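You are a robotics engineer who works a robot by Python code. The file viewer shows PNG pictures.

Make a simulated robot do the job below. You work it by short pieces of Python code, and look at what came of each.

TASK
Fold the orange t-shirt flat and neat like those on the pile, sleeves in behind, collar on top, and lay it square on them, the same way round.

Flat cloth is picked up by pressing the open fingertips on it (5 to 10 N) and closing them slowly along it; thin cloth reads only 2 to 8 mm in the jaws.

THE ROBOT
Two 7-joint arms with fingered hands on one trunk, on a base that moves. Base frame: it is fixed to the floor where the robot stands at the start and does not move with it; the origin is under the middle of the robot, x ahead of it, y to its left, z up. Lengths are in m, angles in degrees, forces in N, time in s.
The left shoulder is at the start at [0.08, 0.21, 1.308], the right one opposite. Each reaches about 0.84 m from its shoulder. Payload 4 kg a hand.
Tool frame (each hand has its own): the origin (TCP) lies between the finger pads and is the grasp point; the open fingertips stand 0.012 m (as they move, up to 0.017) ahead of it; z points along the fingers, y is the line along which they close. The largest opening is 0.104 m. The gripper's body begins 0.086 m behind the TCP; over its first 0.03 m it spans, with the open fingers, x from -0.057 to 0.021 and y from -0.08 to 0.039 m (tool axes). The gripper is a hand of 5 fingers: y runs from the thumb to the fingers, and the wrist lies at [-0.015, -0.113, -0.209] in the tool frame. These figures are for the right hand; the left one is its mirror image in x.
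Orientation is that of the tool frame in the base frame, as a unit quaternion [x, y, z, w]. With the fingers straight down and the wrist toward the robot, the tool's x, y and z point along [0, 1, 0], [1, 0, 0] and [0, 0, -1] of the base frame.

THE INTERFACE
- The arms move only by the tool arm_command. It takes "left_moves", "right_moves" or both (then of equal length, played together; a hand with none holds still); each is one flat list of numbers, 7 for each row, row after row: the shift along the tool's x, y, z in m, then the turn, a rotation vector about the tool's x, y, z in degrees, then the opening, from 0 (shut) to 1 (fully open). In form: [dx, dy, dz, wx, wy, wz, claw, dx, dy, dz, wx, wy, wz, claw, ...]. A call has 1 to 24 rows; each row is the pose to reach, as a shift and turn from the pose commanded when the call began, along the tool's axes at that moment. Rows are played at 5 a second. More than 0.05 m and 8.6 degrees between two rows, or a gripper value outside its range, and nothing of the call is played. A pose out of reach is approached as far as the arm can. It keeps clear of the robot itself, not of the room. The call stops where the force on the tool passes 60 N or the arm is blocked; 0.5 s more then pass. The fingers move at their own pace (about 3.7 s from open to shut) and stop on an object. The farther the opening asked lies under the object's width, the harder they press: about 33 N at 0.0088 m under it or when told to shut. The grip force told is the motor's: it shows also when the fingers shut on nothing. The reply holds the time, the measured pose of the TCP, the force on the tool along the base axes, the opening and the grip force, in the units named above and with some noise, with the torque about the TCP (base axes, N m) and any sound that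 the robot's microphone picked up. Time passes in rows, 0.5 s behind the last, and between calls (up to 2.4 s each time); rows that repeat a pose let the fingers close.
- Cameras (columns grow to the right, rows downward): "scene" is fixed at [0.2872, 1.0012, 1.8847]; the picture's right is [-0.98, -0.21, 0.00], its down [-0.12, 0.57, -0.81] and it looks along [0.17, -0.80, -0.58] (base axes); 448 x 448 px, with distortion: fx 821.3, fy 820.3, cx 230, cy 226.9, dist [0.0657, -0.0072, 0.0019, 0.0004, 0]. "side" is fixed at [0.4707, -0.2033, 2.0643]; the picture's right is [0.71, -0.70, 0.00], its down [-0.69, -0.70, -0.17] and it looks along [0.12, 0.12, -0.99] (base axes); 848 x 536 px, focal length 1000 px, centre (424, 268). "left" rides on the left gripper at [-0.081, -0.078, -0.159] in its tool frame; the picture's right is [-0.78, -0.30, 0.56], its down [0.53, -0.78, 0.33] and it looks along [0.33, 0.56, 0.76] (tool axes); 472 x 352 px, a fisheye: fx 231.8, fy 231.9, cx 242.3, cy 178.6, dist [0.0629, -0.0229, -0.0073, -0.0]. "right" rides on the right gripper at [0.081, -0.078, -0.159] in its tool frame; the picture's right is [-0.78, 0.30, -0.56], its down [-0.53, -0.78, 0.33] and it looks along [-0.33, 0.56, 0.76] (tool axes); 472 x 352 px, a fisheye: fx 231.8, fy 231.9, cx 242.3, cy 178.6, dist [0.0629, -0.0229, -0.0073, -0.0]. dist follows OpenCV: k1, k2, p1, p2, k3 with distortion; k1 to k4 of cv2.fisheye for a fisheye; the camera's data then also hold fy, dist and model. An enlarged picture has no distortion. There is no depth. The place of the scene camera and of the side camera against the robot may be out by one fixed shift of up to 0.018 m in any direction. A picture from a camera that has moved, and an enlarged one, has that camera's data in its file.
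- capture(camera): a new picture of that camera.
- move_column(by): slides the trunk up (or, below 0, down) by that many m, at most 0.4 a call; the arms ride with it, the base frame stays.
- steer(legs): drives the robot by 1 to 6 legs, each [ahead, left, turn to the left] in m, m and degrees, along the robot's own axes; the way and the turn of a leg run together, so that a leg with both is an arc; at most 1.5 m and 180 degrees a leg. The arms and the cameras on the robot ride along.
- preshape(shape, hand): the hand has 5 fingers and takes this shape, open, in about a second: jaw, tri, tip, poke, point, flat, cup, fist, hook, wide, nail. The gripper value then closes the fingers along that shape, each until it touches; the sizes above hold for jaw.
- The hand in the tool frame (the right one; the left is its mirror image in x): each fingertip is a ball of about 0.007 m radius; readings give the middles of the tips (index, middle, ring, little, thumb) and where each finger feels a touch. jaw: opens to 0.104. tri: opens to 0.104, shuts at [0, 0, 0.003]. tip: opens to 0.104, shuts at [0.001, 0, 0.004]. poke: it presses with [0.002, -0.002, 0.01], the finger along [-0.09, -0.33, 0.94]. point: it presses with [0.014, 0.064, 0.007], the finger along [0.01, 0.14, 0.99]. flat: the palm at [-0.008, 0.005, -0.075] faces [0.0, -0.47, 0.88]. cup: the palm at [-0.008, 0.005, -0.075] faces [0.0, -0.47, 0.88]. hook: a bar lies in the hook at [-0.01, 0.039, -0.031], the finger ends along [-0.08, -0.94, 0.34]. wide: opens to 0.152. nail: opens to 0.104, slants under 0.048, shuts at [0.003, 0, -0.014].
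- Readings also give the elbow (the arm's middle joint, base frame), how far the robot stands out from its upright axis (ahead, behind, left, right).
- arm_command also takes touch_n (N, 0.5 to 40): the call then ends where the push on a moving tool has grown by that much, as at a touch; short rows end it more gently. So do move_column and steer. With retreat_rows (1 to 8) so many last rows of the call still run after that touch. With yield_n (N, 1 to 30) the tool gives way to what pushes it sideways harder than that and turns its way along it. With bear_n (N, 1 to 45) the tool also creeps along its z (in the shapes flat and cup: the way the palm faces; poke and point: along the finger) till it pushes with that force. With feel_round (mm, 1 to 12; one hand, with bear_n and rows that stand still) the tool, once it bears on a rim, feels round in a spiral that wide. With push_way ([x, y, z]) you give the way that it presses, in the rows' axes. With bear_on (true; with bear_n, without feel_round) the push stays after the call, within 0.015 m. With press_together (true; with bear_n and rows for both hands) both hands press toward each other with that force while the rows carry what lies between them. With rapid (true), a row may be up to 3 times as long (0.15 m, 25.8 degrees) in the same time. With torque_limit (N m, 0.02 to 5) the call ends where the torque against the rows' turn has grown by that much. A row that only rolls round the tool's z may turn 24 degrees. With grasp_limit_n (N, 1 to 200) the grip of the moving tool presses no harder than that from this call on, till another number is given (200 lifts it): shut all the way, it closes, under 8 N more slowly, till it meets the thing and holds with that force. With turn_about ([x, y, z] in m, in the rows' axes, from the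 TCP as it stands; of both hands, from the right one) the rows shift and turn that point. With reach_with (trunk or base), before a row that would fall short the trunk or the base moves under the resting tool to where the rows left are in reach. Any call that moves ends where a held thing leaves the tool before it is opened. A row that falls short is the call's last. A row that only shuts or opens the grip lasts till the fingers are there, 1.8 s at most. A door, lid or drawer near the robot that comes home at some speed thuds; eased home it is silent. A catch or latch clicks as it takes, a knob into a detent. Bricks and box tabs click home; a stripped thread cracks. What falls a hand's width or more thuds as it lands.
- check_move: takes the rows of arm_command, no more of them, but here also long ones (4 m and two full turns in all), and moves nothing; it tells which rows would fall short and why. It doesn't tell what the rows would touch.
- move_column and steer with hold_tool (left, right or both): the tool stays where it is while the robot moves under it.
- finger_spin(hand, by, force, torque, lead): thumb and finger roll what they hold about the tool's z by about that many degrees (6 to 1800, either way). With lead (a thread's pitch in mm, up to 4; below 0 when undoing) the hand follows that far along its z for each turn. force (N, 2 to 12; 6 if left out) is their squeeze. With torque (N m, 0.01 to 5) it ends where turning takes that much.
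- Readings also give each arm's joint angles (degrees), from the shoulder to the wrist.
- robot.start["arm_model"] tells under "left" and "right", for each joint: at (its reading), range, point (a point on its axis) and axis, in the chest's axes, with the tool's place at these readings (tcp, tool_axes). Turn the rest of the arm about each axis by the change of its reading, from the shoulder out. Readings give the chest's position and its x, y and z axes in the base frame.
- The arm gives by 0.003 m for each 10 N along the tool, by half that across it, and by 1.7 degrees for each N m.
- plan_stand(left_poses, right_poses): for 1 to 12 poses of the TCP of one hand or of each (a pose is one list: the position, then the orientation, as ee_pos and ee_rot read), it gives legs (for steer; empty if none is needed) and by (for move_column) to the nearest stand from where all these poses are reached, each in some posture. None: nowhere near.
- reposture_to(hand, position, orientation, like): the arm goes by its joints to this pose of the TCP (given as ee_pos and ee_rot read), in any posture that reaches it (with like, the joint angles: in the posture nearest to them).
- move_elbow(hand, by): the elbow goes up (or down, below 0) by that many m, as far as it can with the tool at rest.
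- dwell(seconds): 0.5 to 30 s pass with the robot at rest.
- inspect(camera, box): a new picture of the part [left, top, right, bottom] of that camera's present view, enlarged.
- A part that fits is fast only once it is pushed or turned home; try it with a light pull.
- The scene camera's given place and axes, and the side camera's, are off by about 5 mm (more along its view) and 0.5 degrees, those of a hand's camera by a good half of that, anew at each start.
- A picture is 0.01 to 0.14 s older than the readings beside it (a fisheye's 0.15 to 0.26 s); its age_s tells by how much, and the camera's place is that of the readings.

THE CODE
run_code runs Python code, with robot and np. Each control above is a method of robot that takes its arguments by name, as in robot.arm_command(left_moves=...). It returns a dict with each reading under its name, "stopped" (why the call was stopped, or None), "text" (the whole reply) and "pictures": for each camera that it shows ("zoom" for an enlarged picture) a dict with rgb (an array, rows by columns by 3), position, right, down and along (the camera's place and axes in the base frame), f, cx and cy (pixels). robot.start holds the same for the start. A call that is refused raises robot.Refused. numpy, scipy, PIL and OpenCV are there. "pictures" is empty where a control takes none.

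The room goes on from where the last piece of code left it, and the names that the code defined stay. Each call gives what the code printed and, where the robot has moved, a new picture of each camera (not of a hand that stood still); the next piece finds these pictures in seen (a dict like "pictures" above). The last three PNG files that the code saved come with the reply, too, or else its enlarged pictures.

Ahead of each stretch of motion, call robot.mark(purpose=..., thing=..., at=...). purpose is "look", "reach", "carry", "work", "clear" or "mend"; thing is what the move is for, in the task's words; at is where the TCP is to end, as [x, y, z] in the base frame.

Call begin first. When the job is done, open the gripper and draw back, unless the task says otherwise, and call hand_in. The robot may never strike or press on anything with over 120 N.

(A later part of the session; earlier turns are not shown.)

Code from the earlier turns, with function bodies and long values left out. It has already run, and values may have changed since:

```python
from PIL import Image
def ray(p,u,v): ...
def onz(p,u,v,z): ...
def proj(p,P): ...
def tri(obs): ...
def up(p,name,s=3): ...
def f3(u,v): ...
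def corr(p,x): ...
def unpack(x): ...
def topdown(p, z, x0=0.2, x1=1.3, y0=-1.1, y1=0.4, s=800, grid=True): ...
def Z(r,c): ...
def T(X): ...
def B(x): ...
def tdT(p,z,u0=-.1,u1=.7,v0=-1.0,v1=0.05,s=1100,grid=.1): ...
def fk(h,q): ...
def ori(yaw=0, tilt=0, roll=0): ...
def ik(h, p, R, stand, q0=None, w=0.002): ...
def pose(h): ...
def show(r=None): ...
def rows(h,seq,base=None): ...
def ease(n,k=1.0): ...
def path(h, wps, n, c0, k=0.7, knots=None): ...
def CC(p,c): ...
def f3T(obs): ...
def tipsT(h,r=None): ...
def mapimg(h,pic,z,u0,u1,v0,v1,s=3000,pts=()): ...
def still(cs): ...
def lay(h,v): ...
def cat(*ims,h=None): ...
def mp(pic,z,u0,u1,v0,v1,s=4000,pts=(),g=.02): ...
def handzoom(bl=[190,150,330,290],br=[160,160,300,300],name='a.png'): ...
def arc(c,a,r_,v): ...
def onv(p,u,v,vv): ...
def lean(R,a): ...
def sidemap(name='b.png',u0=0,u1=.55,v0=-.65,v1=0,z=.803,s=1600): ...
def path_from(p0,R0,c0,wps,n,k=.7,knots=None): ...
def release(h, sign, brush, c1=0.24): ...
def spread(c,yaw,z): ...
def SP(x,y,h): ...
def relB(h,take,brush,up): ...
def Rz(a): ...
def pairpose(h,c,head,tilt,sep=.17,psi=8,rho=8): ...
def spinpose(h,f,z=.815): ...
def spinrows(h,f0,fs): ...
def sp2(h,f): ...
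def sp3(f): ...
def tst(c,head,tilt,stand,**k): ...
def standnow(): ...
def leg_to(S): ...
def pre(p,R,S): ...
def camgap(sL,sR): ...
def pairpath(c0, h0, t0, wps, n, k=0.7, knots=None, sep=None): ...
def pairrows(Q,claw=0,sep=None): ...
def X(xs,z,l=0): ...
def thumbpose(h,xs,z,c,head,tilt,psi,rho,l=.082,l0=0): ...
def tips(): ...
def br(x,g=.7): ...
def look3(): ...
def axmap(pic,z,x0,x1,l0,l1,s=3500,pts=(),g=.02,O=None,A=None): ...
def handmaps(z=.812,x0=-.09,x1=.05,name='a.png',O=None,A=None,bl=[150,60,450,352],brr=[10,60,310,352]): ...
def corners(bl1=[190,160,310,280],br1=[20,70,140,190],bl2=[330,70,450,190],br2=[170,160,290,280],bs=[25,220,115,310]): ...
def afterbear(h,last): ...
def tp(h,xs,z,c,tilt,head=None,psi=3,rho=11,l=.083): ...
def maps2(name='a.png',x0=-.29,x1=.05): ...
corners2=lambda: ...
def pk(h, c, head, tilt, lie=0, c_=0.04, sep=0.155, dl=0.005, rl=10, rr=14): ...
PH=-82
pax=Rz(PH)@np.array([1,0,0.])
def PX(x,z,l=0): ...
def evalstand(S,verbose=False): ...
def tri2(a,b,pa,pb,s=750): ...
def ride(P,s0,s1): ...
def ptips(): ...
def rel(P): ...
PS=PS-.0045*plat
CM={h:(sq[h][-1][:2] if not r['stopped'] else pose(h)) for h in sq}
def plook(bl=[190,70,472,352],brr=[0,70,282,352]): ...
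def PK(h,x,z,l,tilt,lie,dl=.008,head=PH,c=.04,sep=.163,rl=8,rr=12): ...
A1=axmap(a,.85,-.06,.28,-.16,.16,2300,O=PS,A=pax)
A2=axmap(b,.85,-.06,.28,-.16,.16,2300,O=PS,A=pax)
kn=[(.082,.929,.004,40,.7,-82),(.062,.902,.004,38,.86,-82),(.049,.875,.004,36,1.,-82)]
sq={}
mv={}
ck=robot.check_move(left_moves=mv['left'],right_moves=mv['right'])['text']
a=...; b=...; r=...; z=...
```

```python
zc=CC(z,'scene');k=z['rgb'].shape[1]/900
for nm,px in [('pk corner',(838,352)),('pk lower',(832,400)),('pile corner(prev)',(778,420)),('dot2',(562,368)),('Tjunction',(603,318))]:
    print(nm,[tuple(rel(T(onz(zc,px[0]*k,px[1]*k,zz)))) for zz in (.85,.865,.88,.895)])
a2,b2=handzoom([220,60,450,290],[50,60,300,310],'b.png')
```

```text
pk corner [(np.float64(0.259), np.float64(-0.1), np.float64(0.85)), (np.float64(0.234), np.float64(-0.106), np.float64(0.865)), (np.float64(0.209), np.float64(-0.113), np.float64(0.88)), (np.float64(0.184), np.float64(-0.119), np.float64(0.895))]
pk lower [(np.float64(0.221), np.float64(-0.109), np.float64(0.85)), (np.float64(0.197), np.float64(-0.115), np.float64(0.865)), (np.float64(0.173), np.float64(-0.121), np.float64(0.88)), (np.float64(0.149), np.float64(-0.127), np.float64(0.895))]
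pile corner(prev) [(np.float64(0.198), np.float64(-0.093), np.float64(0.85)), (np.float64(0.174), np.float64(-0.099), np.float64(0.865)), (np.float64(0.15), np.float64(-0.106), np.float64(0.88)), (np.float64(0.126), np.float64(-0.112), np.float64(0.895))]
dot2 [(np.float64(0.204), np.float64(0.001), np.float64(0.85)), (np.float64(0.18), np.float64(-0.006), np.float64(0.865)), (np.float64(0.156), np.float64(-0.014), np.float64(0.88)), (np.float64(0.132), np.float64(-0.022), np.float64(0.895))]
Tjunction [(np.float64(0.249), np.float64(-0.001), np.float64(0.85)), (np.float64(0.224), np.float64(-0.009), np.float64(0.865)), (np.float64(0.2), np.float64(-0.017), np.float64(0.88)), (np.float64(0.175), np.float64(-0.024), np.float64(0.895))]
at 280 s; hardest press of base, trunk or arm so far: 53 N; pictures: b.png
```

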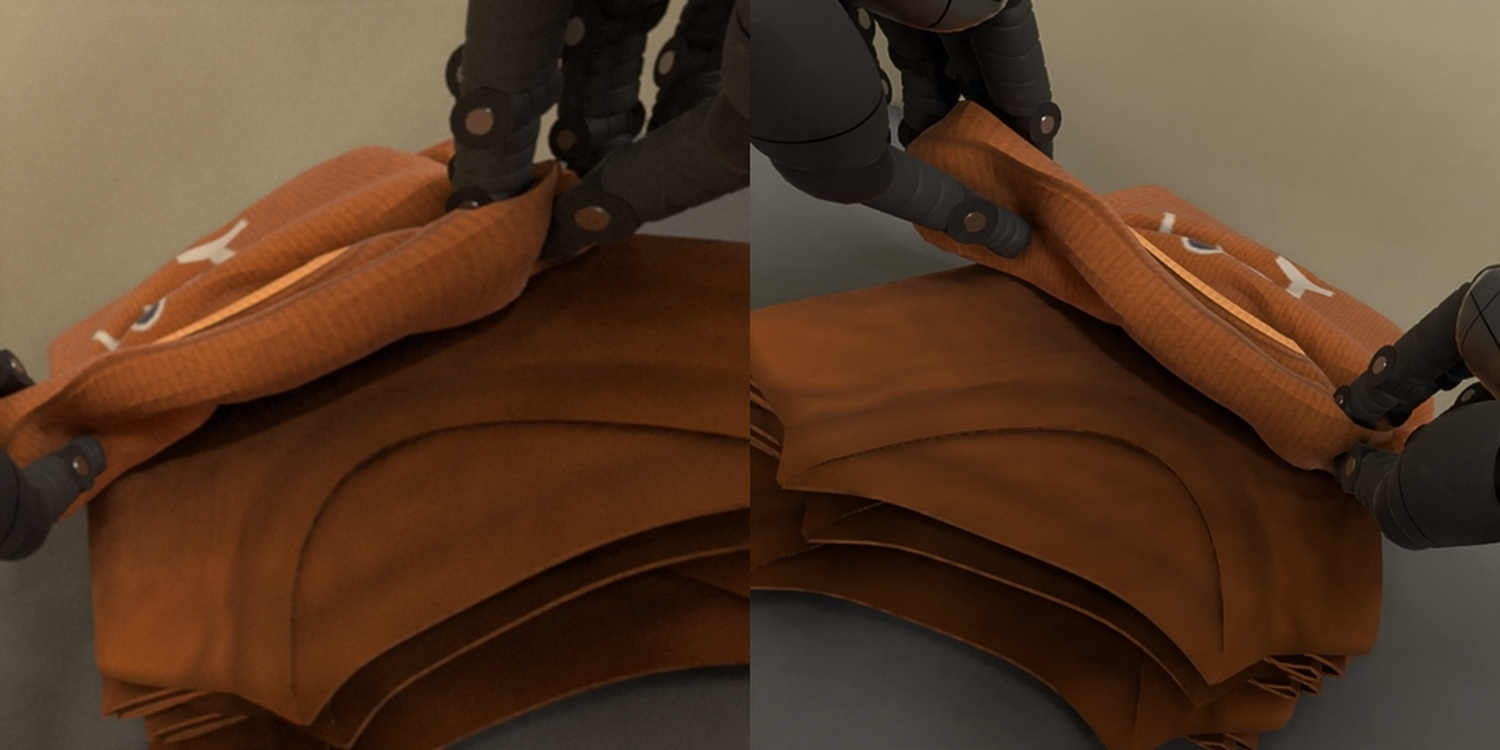

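```python
for nm,pa,pb in [('dot1',(146,314),(1199,244)),('Tjunc',(218,250),(1300,285)),('T left end',(180,260),(1281,260)),('T right end',(243,223),(1332,294)),('hem near L',(217,404),(1122,324)),('pile tipL',(306,724),(782,486))]:
    P,res=tri2(a2,b2,pa,pb);print(nm,rel(P),res)
# with scene
def tri3(obs):
    X_,res=tri(obs);return rel(T(X_)),res
ka=a2['rgb'].shape[1]/750;kb=b2['rgb'].shape[1]/750;kay=a2['rgb'].shape[0]/750;kby=b2['rgb'].shape[0]/750
print(a2['rgb'].shape,b2['rgb'].shape)
print('T junction',tri3([(a2,218*ka,250*kay),(b2,550*kb,285*kby),(zc,603*k,318*k)]))
print('T right end',tri3([(a2,243*ka,223*kay),(b2,582*kb,294*kby),(zc,655*k,318*k)]))
print('T left end',tri3([(a2,180*ka,260*kay),(b2,531*kb,260*kby),(zc,553*k,297*k)]))
print('corner',tri3([(a2,452*ka,140*kay),(zc,838*k,352*k)]))
for h in CM:
    print(h,{kk:vv for kk,vv in r.items() if h in kk and 'touch' in kk})
print(r['text'][:2500])
```

```text
dot1 [0.132 0.034 0.894] [0.0009, 0.0009]
Tjunc [ 0.199 -0.021  0.885] [0.0005, 0.0005]
T left end [ 0.209 -0.001  0.89 ] [0.0001, 0.0001]
T right end [ 0.213 -0.044  0.887] [0.0003, 0.0003]
hem near L [0.06  0.031 0.871] [0.0021, 0.0021]
pile tipL [-0.035  0.054  0.845] [0.0028, 0.0028]
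(472, 472, 3) (472, 472, 3)
T junction (array([ 0.189, -0.02 ,  0.887]), [0.0012, 0.0011, 0.0006])
T right end (array([ 0.192, -0.041,  0.891]), [0.0025, 0.002, 0.0018])
T left end (array([ 0.185, -0.   ,  0.895]), [0.0023, 0.0026, 0.0013])
corner (array([ 0.167, -0.126,  0.89 ]), [0.0138, 0.0138])
left {}
right {}
time: 275.0
left_ee_pos: [0.6842, -0.5814, 0.8778]
left_ee_rot: [0.941, -0.117, -0.081, 0.306]
left_wrist_force: [-0.7, -6.2, 5.2]
left_ft_torque: [0.03, 0.01, -0.18]
left_gripper_width: 0.0037
left_finger_force: 33.3
left_shape: jaw
left_fingertips: [[-0.0028, 0.019, 0.0065], [0.0109, 0.0053, 0.0005], [0.0264, 0.0059, -0.0002], [0.0427, 0.0064, -0.0129], [-0.0118, 0.0027, -0.002]]
left_joint angles: [-7.9, 17.4, 41.7, 64.7, 65.8, -64.3, -90.8]
left_elbow: [0.536, -0.188, 1.019]
right_ee_pos: [0.5271, -0.5403, 0.8803]
right_ee_rot: [0.946, -0.017, 0.067, 0.317]
right_wrist_force: [-0.8, -2.3, 14.2]
right_ft_torque: [0.11, 0.0, 0.15]
right_gripper_width: 0.0
right_finger_force: 33.0
right_shape: jaw
right_fingertips: [[0.0061, 0.0054, 0.0048], [-0.0106, 0.0137, 0.0086], [-0.0283, 0.0005, 0.0006], [-0.0424, 0.0029, -0.0116], [-0.0059, -0.0035, 0.0006]]
right_joint angles: [-19.9, 26.6, -65.9, 61.5, -49.2, -88.2, 113.8]
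right_elbow: [0.204, -0.36, 1.038]
left joints allow a turn about the tool's z of: [110.0, -40.0]
right joints allow a turn about the tool's z of: [80.0, -140.0]
trunk travel left (down, up): [-0.684, 0.156]
robot x, y, heading: [0.3107, -0.1051, -70.8]
stands out: [0.61, 0.27, 0.39, 0.29]
chest position: [0.3102, -0.106, 1.31]
chest axes: [[0.3301, -0.944, -0.0004], [0.944, 0.3301, -0.0003], [0.0004, -0.0002, 1.0]]
hardest press of base, trunk or arm so far: 53 N
stops so far: 1
at 280 s; hardest press of base, trunk or arm so far: 53 N; pictures: none, as the robot has not moved
```

```python
for nm,pa,pb in [('far-left corner',(52,352),(1148,187)),('far-left corner b',(55,345),(1160,189)),('left tip',(-60,395),(965,102)),('left side low',(85,505),(915,228))]:
    P,res=tri2(a2,b2,pa,pb);print(nm,rel(P),res)
for nm,pa,pb in [('left tip',(160,207),(1088,80)),('right tip',(447,83),(1300,255)),('right far',(398,71),(1330,240))]:
    P,res=tri2(a,b,pa,pb);print(nm,rel(P),res)
A1=axmap(a,.88,-.02,.28,-.16,.16,2300,O=PS,A=pax);A2=axmap(b,.88,-.02,.28,-.16,.16,2300,O=PS,A=pax)
Image.fromarray(br(np.hstack([A1,A2]))).save('a.png')
Image.fromarray(br(axmap(zc,.885,-.02,.28,-.16,.16,2300,O=PS,A=pax))).save('c.png')
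```

```text
far-left corner [0.2   0.095 0.888] [0.0006, 0.0006]
far-left corner b [0.218 0.094 0.887] [0.0007, 0.0007]
left tip [0.051 0.105 0.926] [0.0073, 0.0073]
left side low [0.011 0.078 0.892] [0.0011, 0.0011]
left tip [0.033 0.091 0.925] [0.0008, 0.0008]
right tip [ 0.039 -0.075  0.893] [0.0042, 0.0042]
right far [ 0.154 -0.128  0.874] [0.0056, 0.0056]
at 280 s; hardest press of base, trunk or arm so far: 53 N; pictures: a.png, c.png
```

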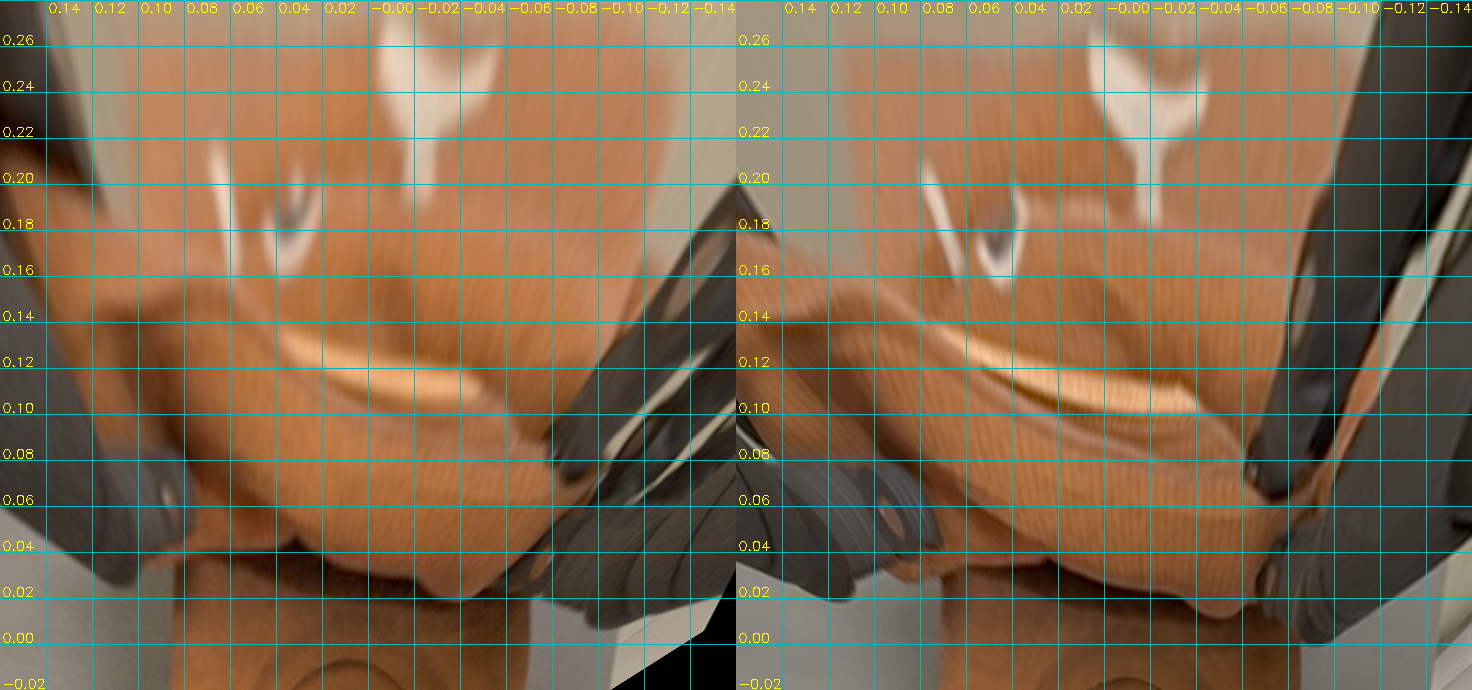

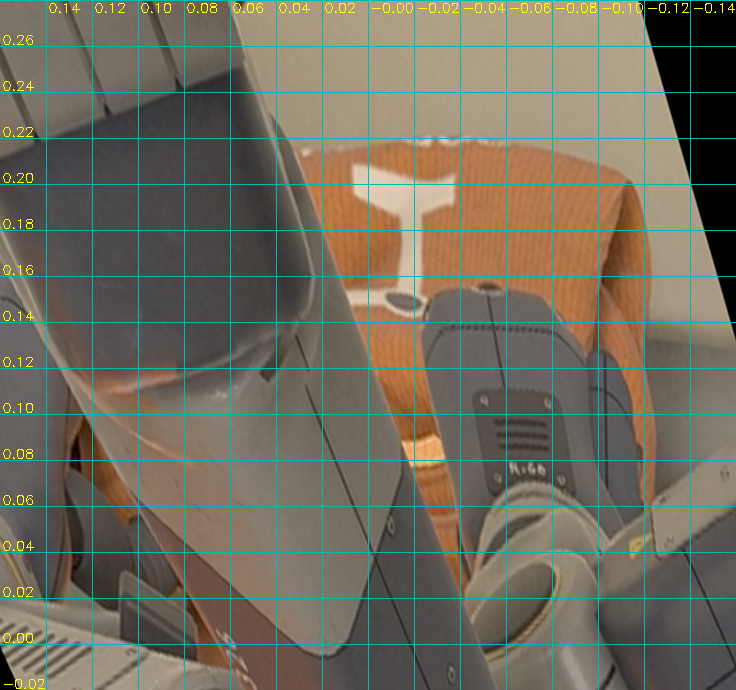

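```python
kn=[(.046,.880,.005,36,1.,-82,.008),(.040,.881,.007,36,1.,-82,.006),(.032,.881,.008,36,1.,-82,.0045)]
sq={};mv={}
for h in CM:
    tg=[PK(h,x,z,l,t,lie,head=hd,dl=dl)+(0.,) for x,z,l,t,lie,hd,dl in kn]
    sq[h]=path_from(CM[h][0],CM[h][1],0.,tg,6)
    mv[h]=rows(h,sq[h],base=CM[h])
print(min(camgap(sq['left'],sq['right'])))
ck=robot.check_move(left_moves=mv['left'],right_moves=mv['right'])['text'];print(ck[:80])
if ck.startswith('every') and min(camgap(sq['left'],sq['right']))>.06:
    robot.mark(purpose='carry',thing='orange t-shirt',at=list(map(float,B(sq['right'][-1][0]))))
    r=show(robot.arm_command(left_moves=mv['left'],right_moves=mv['right']))
    for h in sq: CM[h]=(sq[h][-1][0],sq[h][-1][1])
    ptips()
    a,b,z=plook([220,60,450,290],[50,60,300,310])
    zc=CC(z,'scene')
    Image.fromarray(br(axmap(zc,.885,-.02,.28,-.16,.16,2300,O=PS,A=pax))).save('a.png')
```

```text
0.068
every row is in reach
left fingertips at the last pose, as now bent (base frame)
t 284.2 stopped None base [-0.17  -0.374] -53.8 chest z 1.3097
left [ 0.3272 -0.6999  0.8808] y [ 0.07 -0.81  0.59] z [-0.05 -0.59 -0.8 ] F [ 0.5 -7.   0. ] w 0.0037 grip 32.6 q [-6.9, 15.1, 42.1, 68.2, 66.0, -66.9, -89.5] elb [ 0.07 -0.38  1.02]
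right [ 0.1653 -0.7145  0.8824] y [ 0.16 -0.79  0.59] z [ 0.28 -0.54 -0.79] F [-0.7 -2.8  5. ] w 0.0 grip 32.9 q [-22.5, 26.9, -65.2, 61.8, -48.2, -90.4, 113.6] elb [-0.19 -0.65  1.04]
left x [0.058 0.045 0.047 0.042 0.039] lat [0.092 0.107 0.122 0.14  0.085] z [0.887  0.8826 0.8822 0.8914 0.885 ]
right x [0.037 0.048 0.036 0.034 0.029] lat [-0.059 -0.075 -0.094 -0.11  -0.072] z [0.8826 0.8814 0.8784 0.8876 0.879 ]
at 284 s; hardest press of base, trunk or arm so far: 53 N; pictures: scene, right, left, side, b.png, c.png, a.png
```

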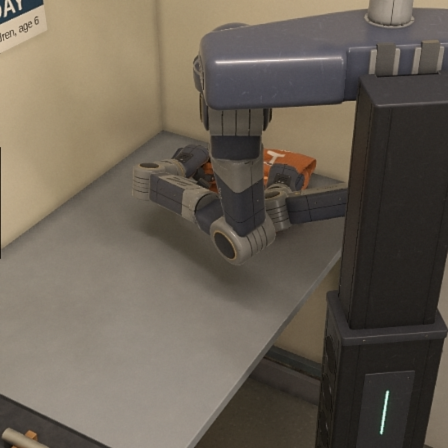

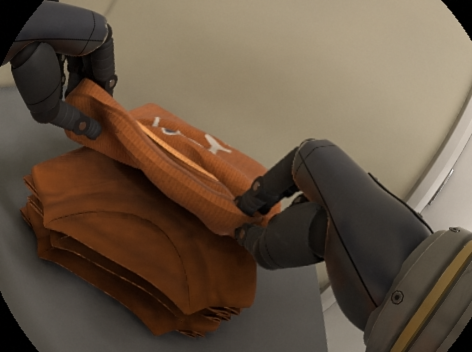

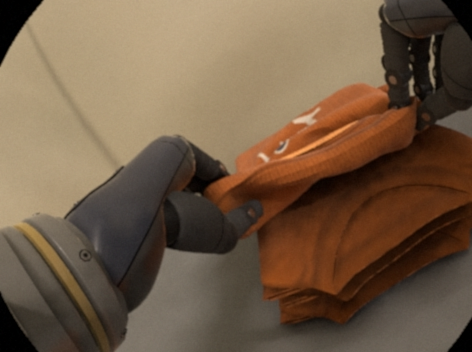

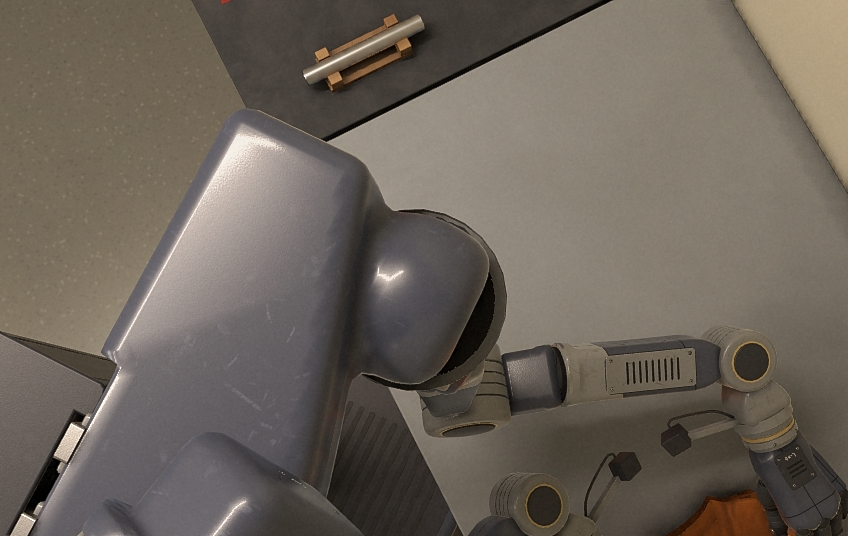

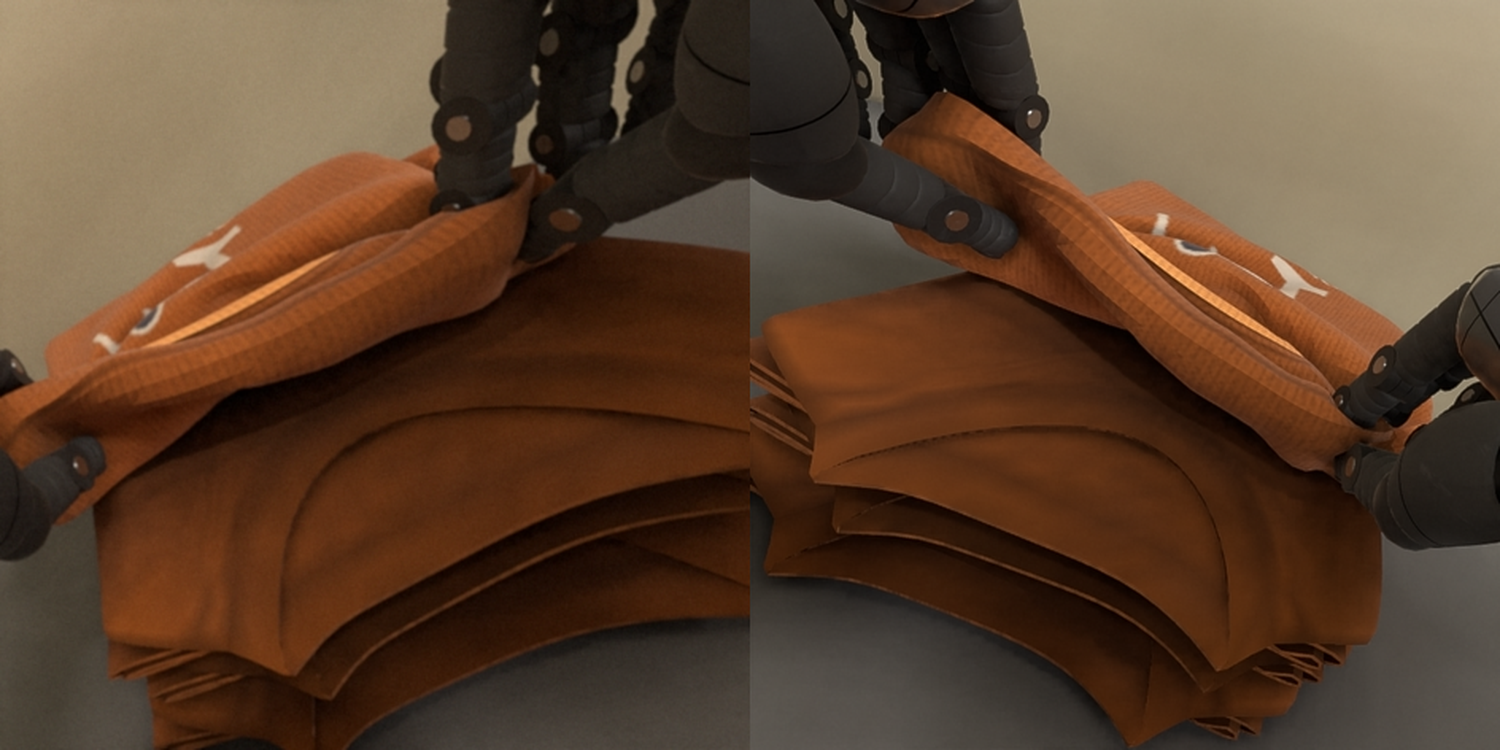

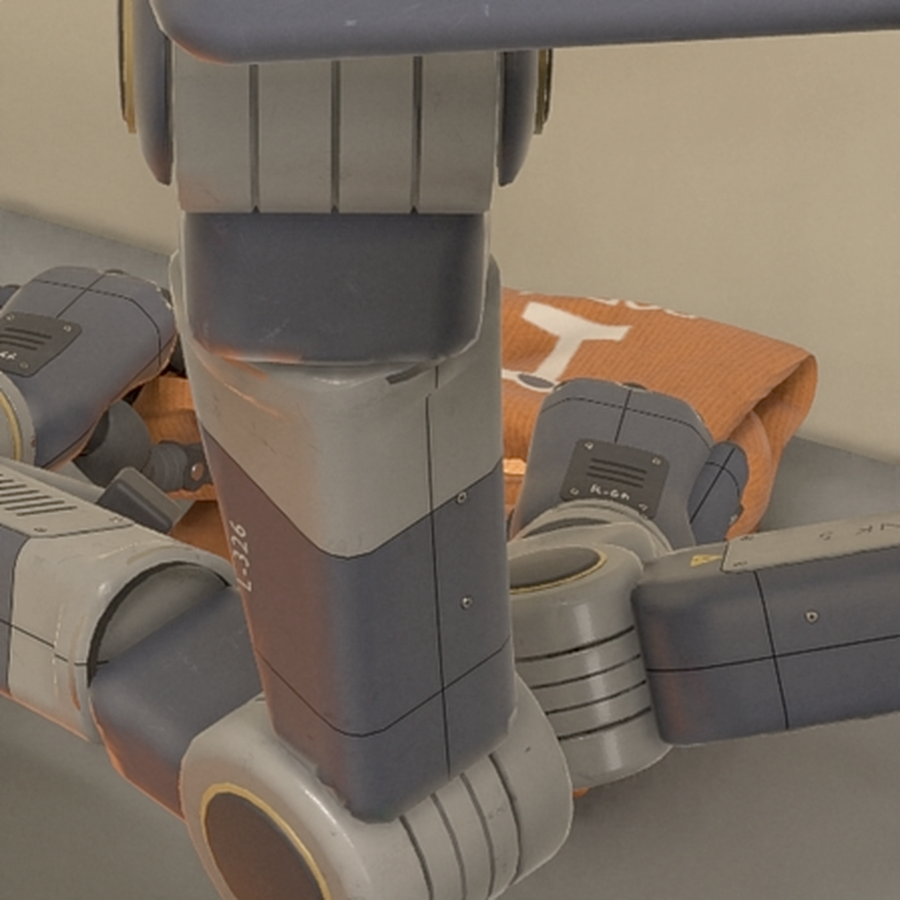

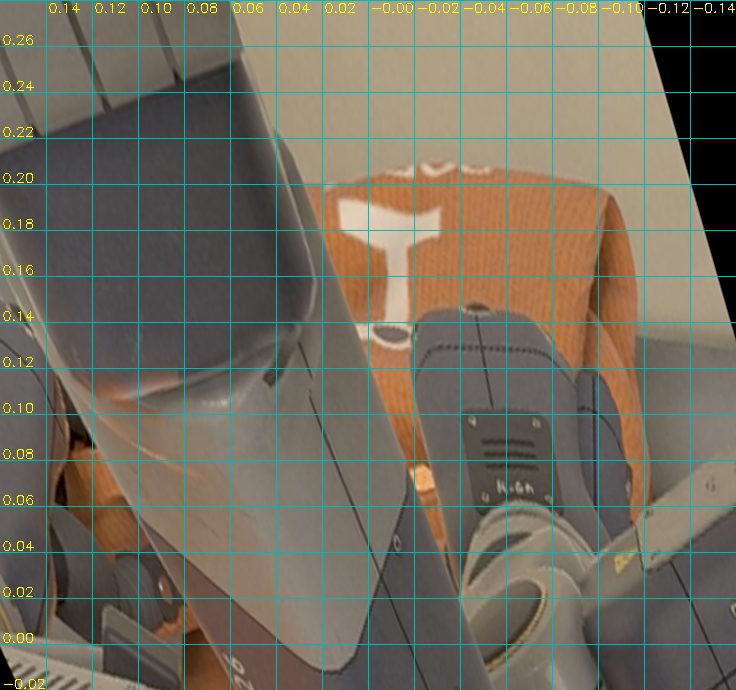

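```python
sq={};mv={}
cl=[.08,.14,.20,.26,.32,.36,.36,.36]
lag=[.04,.05,.09,.15,.21,.27,.33,.36]
for h in CM:
    sq[h]=[]
    for i,(c,cg) in enumerate(zip(cl,lag)):
        f=(i+1)/len(cl)
        p,R=PK(h,.032-.002*f,.881+.003*f,.008,36-6*f,1.,dl=.0045,c=cg)
        sq[h].append((p,R,c))
    mv[h]=rows(h,sq[h],base=CM[h])
print(min(camgap(sq['left'],sq['right'])))
ck=robot.check_move(left_moves=mv['left'],right_moves=mv['right'])['text'];print(ck[:80])
if ck.startswith('every') and min(camgap(sq['left'],sq['right']))>.06:
    robot.mark(purpose='clear',thing='orange t-shirt',at=list(map(float,B(sq['right'][-1][0]))))
    r=show(robot.arm_command(left_moves=mv['left'],right_moves=mv['right']))
    for h in sq: CM[h]=(sq[h][-1][0],sq[h][-1][1])
    ptips()
    a,b,z=plook([200,70,450,320],[40,70,300,330])
```

```text
0.066
every row is in reach
left fingertips at the last pose, as now bent (base frame)
t 287.3 stopped None base [-0.17  -0.374] -53.8 chest z 1.3097
left [ 0.328  -0.7126  0.8902] y [ 0.07 -0.86  0.5 ] z [-0.07 -0.5  -0.86] F [ 1.3 -1.6 -4.5] w 0.0316 grip 0.1 q [-7.4, 17.8, 39.4, 71.1, 56.2, -66.7, -79.6] elb [ 0.07 -0.39  1.02]
right [ 0.1684 -0.7259  0.8911] y [ 0.18 -0.85  0.5 ] z [ 0.27 -0.45 -0.85] F [-0.8  0.8 -0.6] w 0.0376 grip 0.0 q [-17.8, 26.6, -63.1, 67.8, -44.4, -87.1, 107.6] elb [-0.2  -0.65  1.04]
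left x [0.07  0.074 0.076 0.072 0.038] lat [0.088 0.104 0.12  0.139 0.095] z [0.8986 0.8972 0.8984 0.9092 0.8815]
right x [0.065 0.068 0.069 0.068 0.021] lat [-0.056 -0.074 -0.09  -0.108 -0.066] z [0.9012 0.8989 0.8995 0.9089 0.8749]
at 288 s; hardest press of base, trunk or arm so far: 53 N; pictures: scene, right, left, side, b.png, c.png
```

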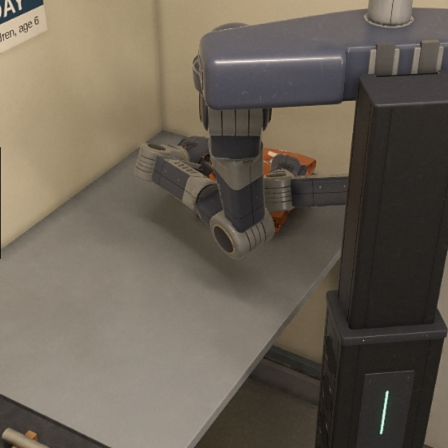

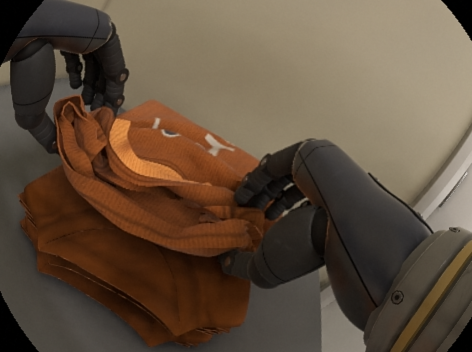

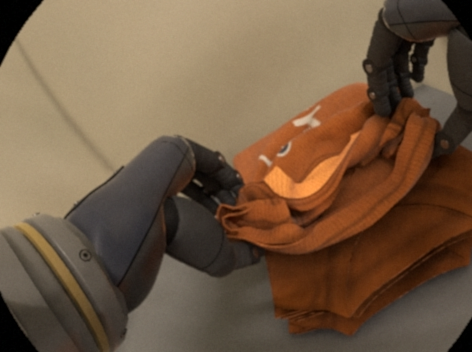

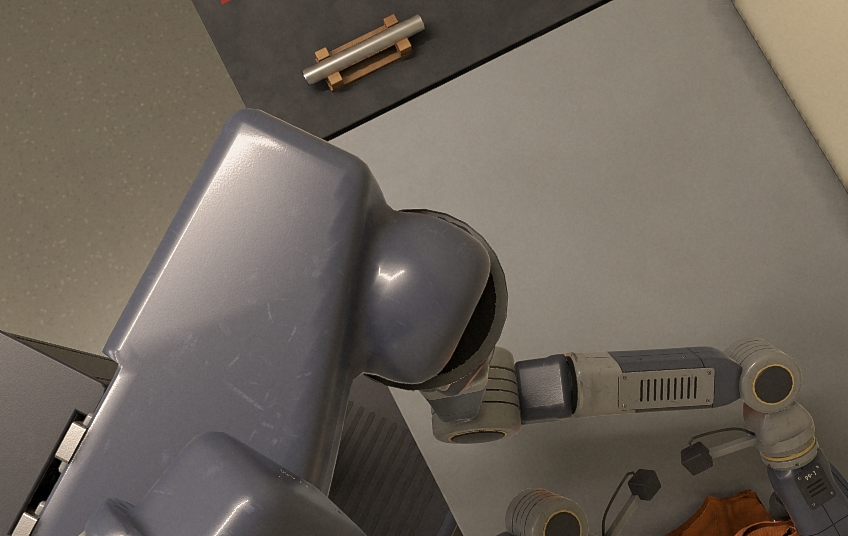

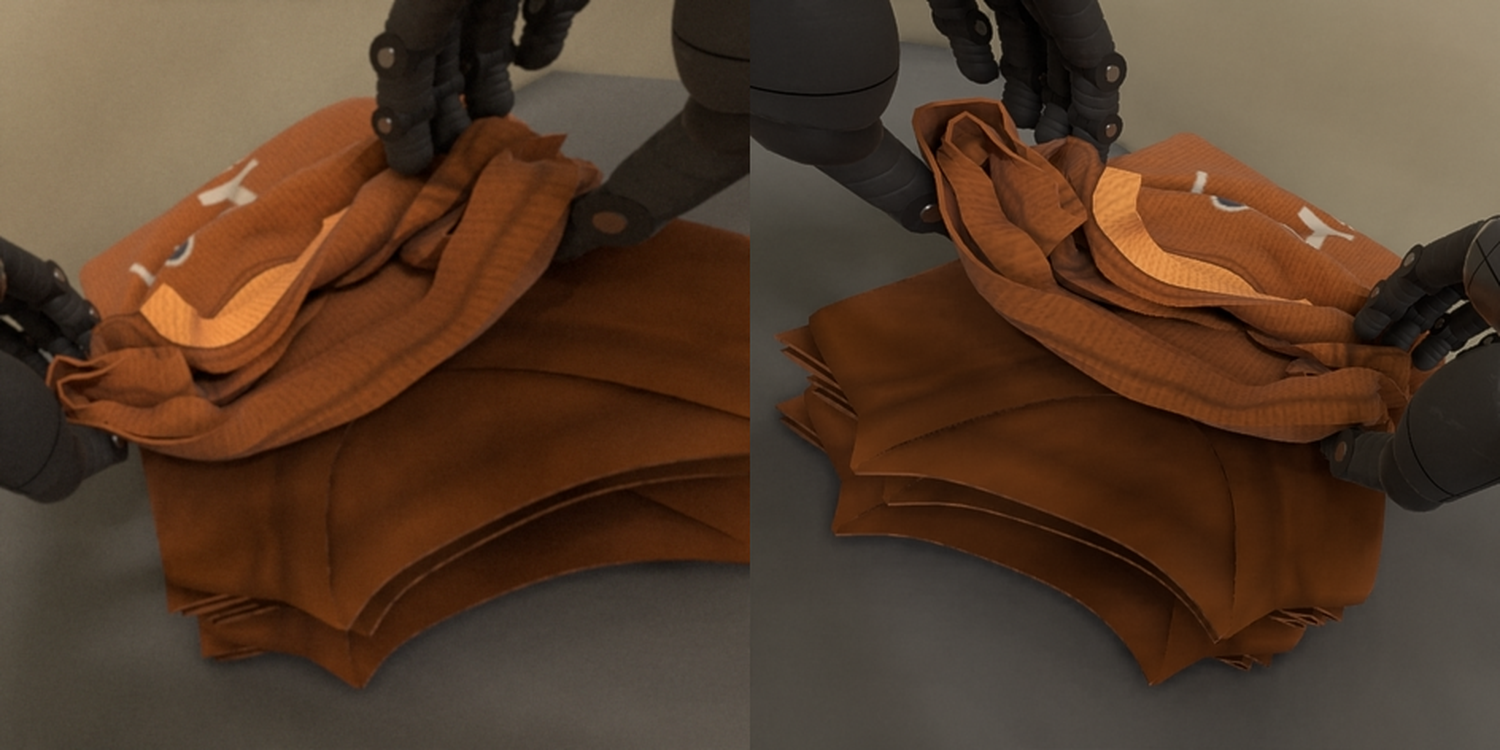

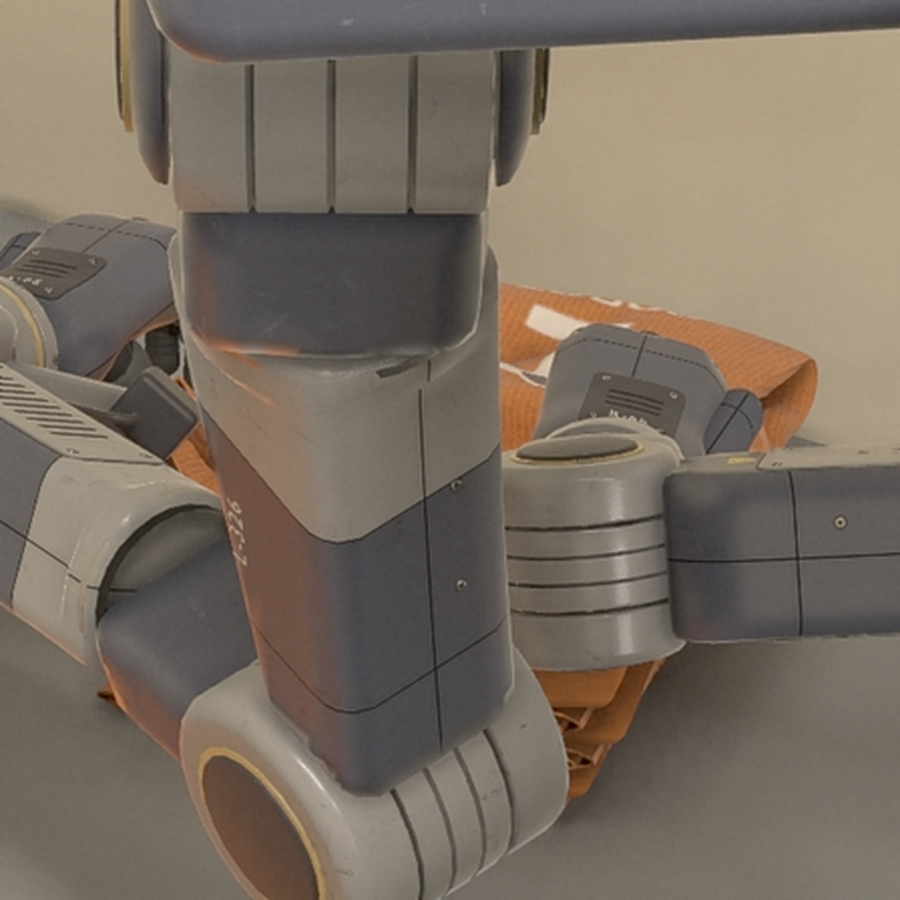

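```python
def FG(h,x,l,z,tilt,c,head=PH,roll=None,yaw=3):
    # pose with the middle fingertip at (x,l,z) in the pile frame
    s=1 if h=='left' else -1;H=Rz(head)
    if roll is None: roll=8 if h=='left' else 12
    R=H@lean(ori(-s*yaw,0,-s*roll),tilt)
    return PX(x,z,l)-R@np.array([s*.011,.007+.052*c,.004]),R
for h in CM:
    s=1 if h=='left' else -1
    print(h,rel(CM[h][0]+CM[h][1]@np.array([s*.011,.007+.052*.36,.004])))
kn={'left':[(.05,.104,.893,24),(.02,.102,.887,18),(-.02,.10,.885,17),(-.06,.10,.886,17)],
    'right':[(.045,-.074,.894,24),(.015,-.074,.887,18),(-.025,-.074,.885,17),(-.065,-.074,.886,17)]}
sq={};mv={}
for h in CM:
    tg=[FG(h,x,l,z,t,.36)+(.36,) for x,l,z,t in kn[h]]
    sq[h]=path_from(CM[h][0],CM[h][1],.36,tg,14)
    mv[h]=rows(h,sq[h],base=CM[h])
    print(h,[tuple(float(v) for v in rel(p+R@np.array([0,-.008-.052*.36,.003]))) for p,R,c in sq[h][::2]])
print(camgap(sq['left'],sq['right']))
ck=robot.check_move(left_moves=mv['left'],right_moves=mv['right'])['text'];print(ck)
```

```text
left [0.077 0.104 0.903]
right [ 0.068 -0.074  0.903]
left [(0.025, 0.097, 0.878), (0.009, 0.096, 0.875), (-0.015, 0.095, 0.873), (-0.042, 0.093, 0.873), (-0.068, 0.092, 0.872), (-0.091, 0.092, 0.872), (-0.107, 0.092, 0.873)]
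right [(0.016, -0.066, 0.878), (0.0, -0.066, 0.876), (-0.023, -0.066, 0.874), (-0.049, -0.066, 0.873), (-0.075, -0.066, 0.873), (-0.097, -0.066, 0.873), (-0.112, -0.066, 0.873)]
[0.066 0.066 0.066 0.065 0.064 0.063 0.062 0.062 0.061 0.061 0.061 0.061
 0.061 0.061]
every row is in reach
left fingertips at the last pose, as now bent (base frame): [[0.693, -0.462, 0.883], [0.71, -0.466, 0.881], [0.726, -0.469, 0.882], [0.743, -0.471, 0.893], [0.71, -0.414, 0.868]]
right fingertips at the last pose, as now bent (base frame): [[0.557, -0.435, 0.885], [0.54, -0.434, 0.881], [0.523, -0.432, 0.882], [0.506, -0.429, 0.891], [0.556, -0.384, 0.869]]
at 288 s; hardest press of base, trunk or arm so far: 53 N; pictures: scene, side
```

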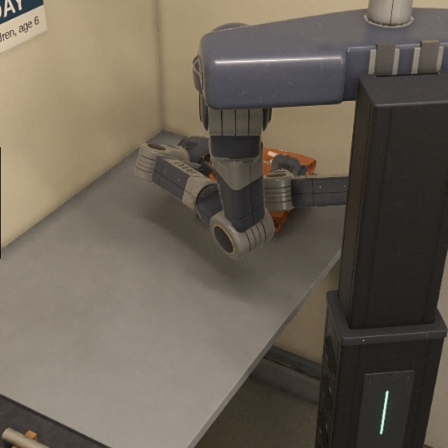

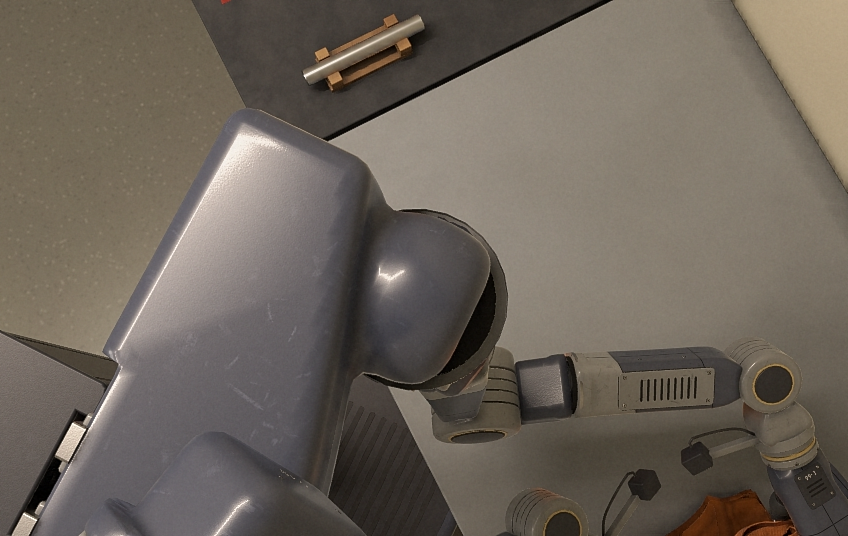

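```python
kn={'left':[(.05,.104,.898,24),(.022,.103,.893,19)],
    'right':[(.042,-.074,.898,24),(.012,-.075,.893,19)]}
sq={};mv={}
for h in CM:
    tg=[FG(h,x,l,z,t,.36)+(.36,) for x,l,z,t in kn[h]]
    sq[h]=path_from(CM[h][0],CM[h][1],.36,tg,8)
    mv[h]=rows(h,sq[h],base=CM[h])
print(min(camgap(sq['left'],sq['right'])))
robot.mark(purpose='work',thing='orange t-shirt',at=list(map(float,B(sq['right'][-1][0]))))
r=show(robot.arm_command(left_moves=mv['left'],right_moves=mv['right']))
for h in sq: CM[h]=(sq[h][-1][0],sq[h][-1][1])
ptips()
a,b,z=plook([200,40,450,290],[40,40,300,300])
```

```text
0.065
t 289.6 stopped None base [-0.17  -0.374] -53.8 chest z 1.3097
left [ 0.3183 -0.658   0.8846] y [ 0.09 -0.94  0.33] z [-0.1  -0.34 -0.94] F [ 0.9 -5.7 -3.8] w 0.0362 grip 0.2 q [-5.8, 13.6, 38.1, 80.8, 46.4, -73.9, -69.1] elb [ 0.06 -0.37  1.01]
right [ 0.1592 -0.6698  0.8863] y [ 0.19 -0.93  0.33] z [ 0.25 -0.28 -0.93] F [ 1.  -2.1 -0.2] w 0.0376 grip 0.2 q [-22.5, 25.3, -59.1, 74.0, -35.7, -91.1, 105.5] elb [-0.2  -0.64  1.03]
left x [ 0.021  0.023  0.024  0.023 -0.028] lat [0.086 0.102 0.119 0.136 0.094] z [0.8902 0.8885 0.8895 0.9001 0.8728]
right x [ 0.01   0.012  0.014  0.014 -0.039] lat [-0.057 -0.075 -0.092 -0.109 -0.067] z [0.8919 0.8891 0.8894 0.8989 0.8745]
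at 290 s; hardest press of base, trunk or arm so far: 53 N; pictures: scene, right, left, side, b.png, c.png
```

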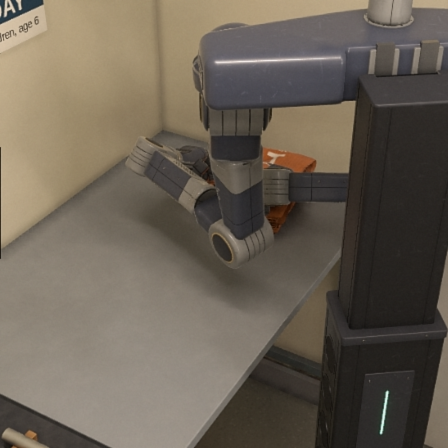

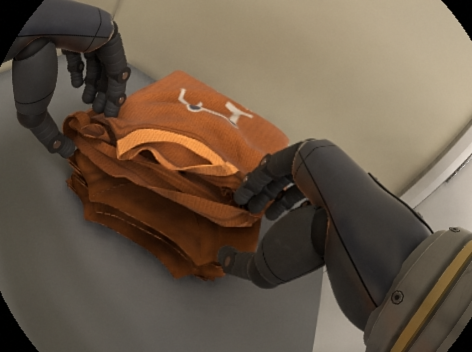

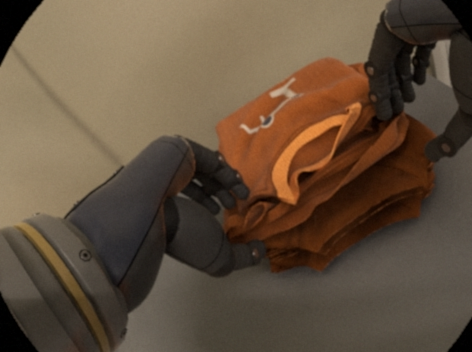

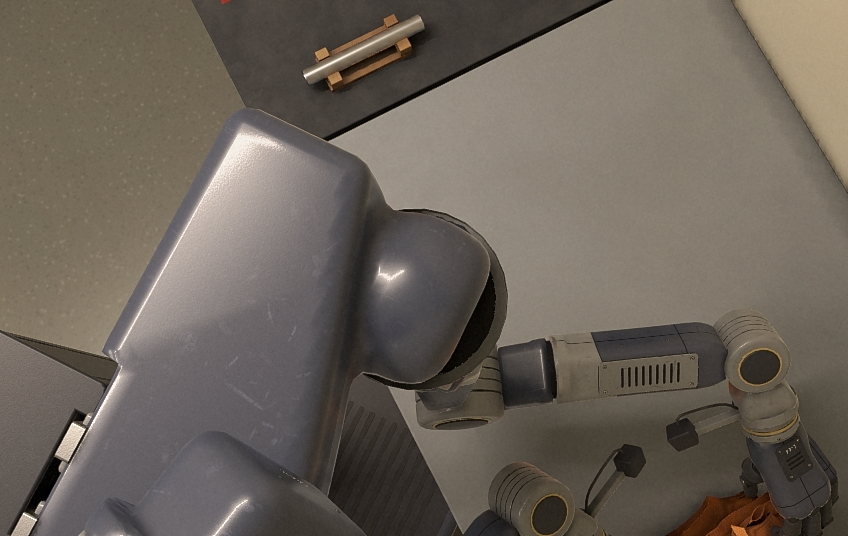

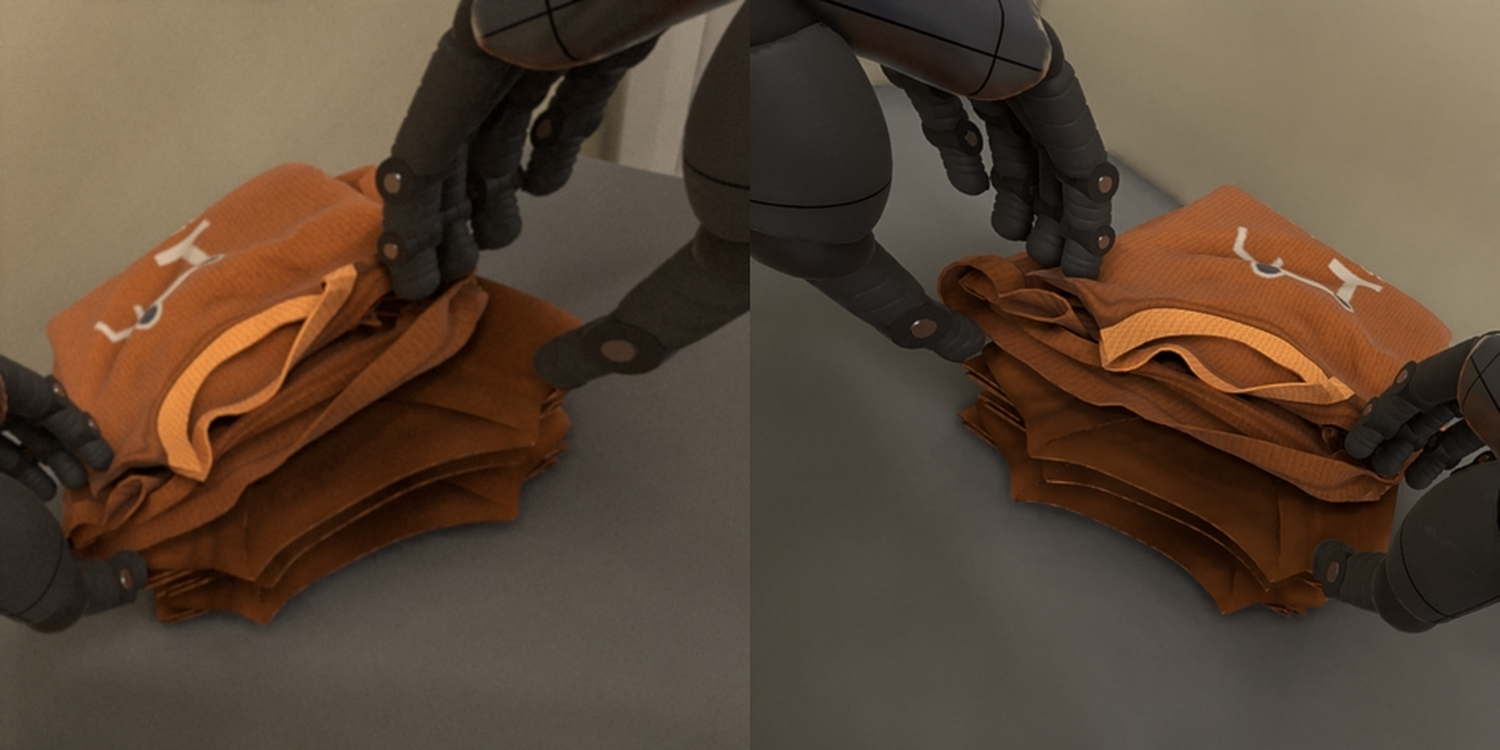

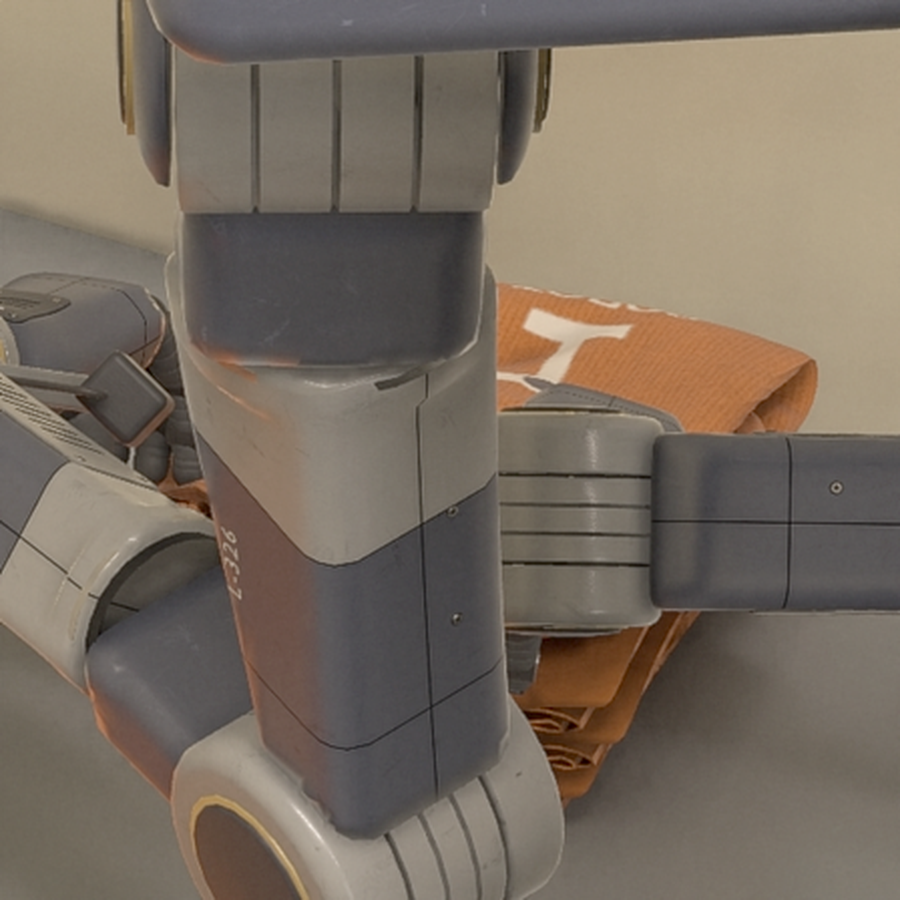

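```python
for nm,pa,pb in [('collar tipL',(203,481),(1107,369)),('collar tipR',(355,266),(1352,392)),('dot1',(148,315),(1267,268)),('Tjunc',(185,250),(1356,281)),('hem R corner',(481,285),(1397,482)),('hem mid',(300,445),(1175,435)),('back collar',(212,418),(1166,352)),('pile tipL',(250,583),(1036,455)),('pile tipR',(535,445),(1270,585)),('far L',(48,325),(1225,185))]:
    P,res=tri2(a,b,pa,pb);print(nm,rel(P),res)
a2,b2=handzoom([215,130,400,290],[50,90,270,280],'a.png')
```

```text
collar tipL [-0.006  0.053  0.871] [0.0012, 0.0012]
collar tipR [ 0.034 -0.046  0.897] [0.0, 0.0]
dot1 [0.117 0.034 0.889] [0.0001, 0.0001]
Tjunc [ 0.209 -0.017  0.874] [0.002, 0.002]
hem R corner [ 0.038 -0.098  0.852] [0.0029, 0.0029]
hem mid [-0.016  0.013  0.87 ] [0.0034, 0.0034]
back collar [0.007 0.036 0.886] [0.0021, 0.0021]
pile tipL [-0.036  0.058  0.837] [0.0011, 0.0011]
pile tipR [-0.039 -0.056  0.836] [0.0027, 0.0027]
far L [0.181 0.098 0.896] [0.0004, 0.0004]
at 290 s; hardest press of base, trunk or arm so far: 53 N; pictures: a.png
```

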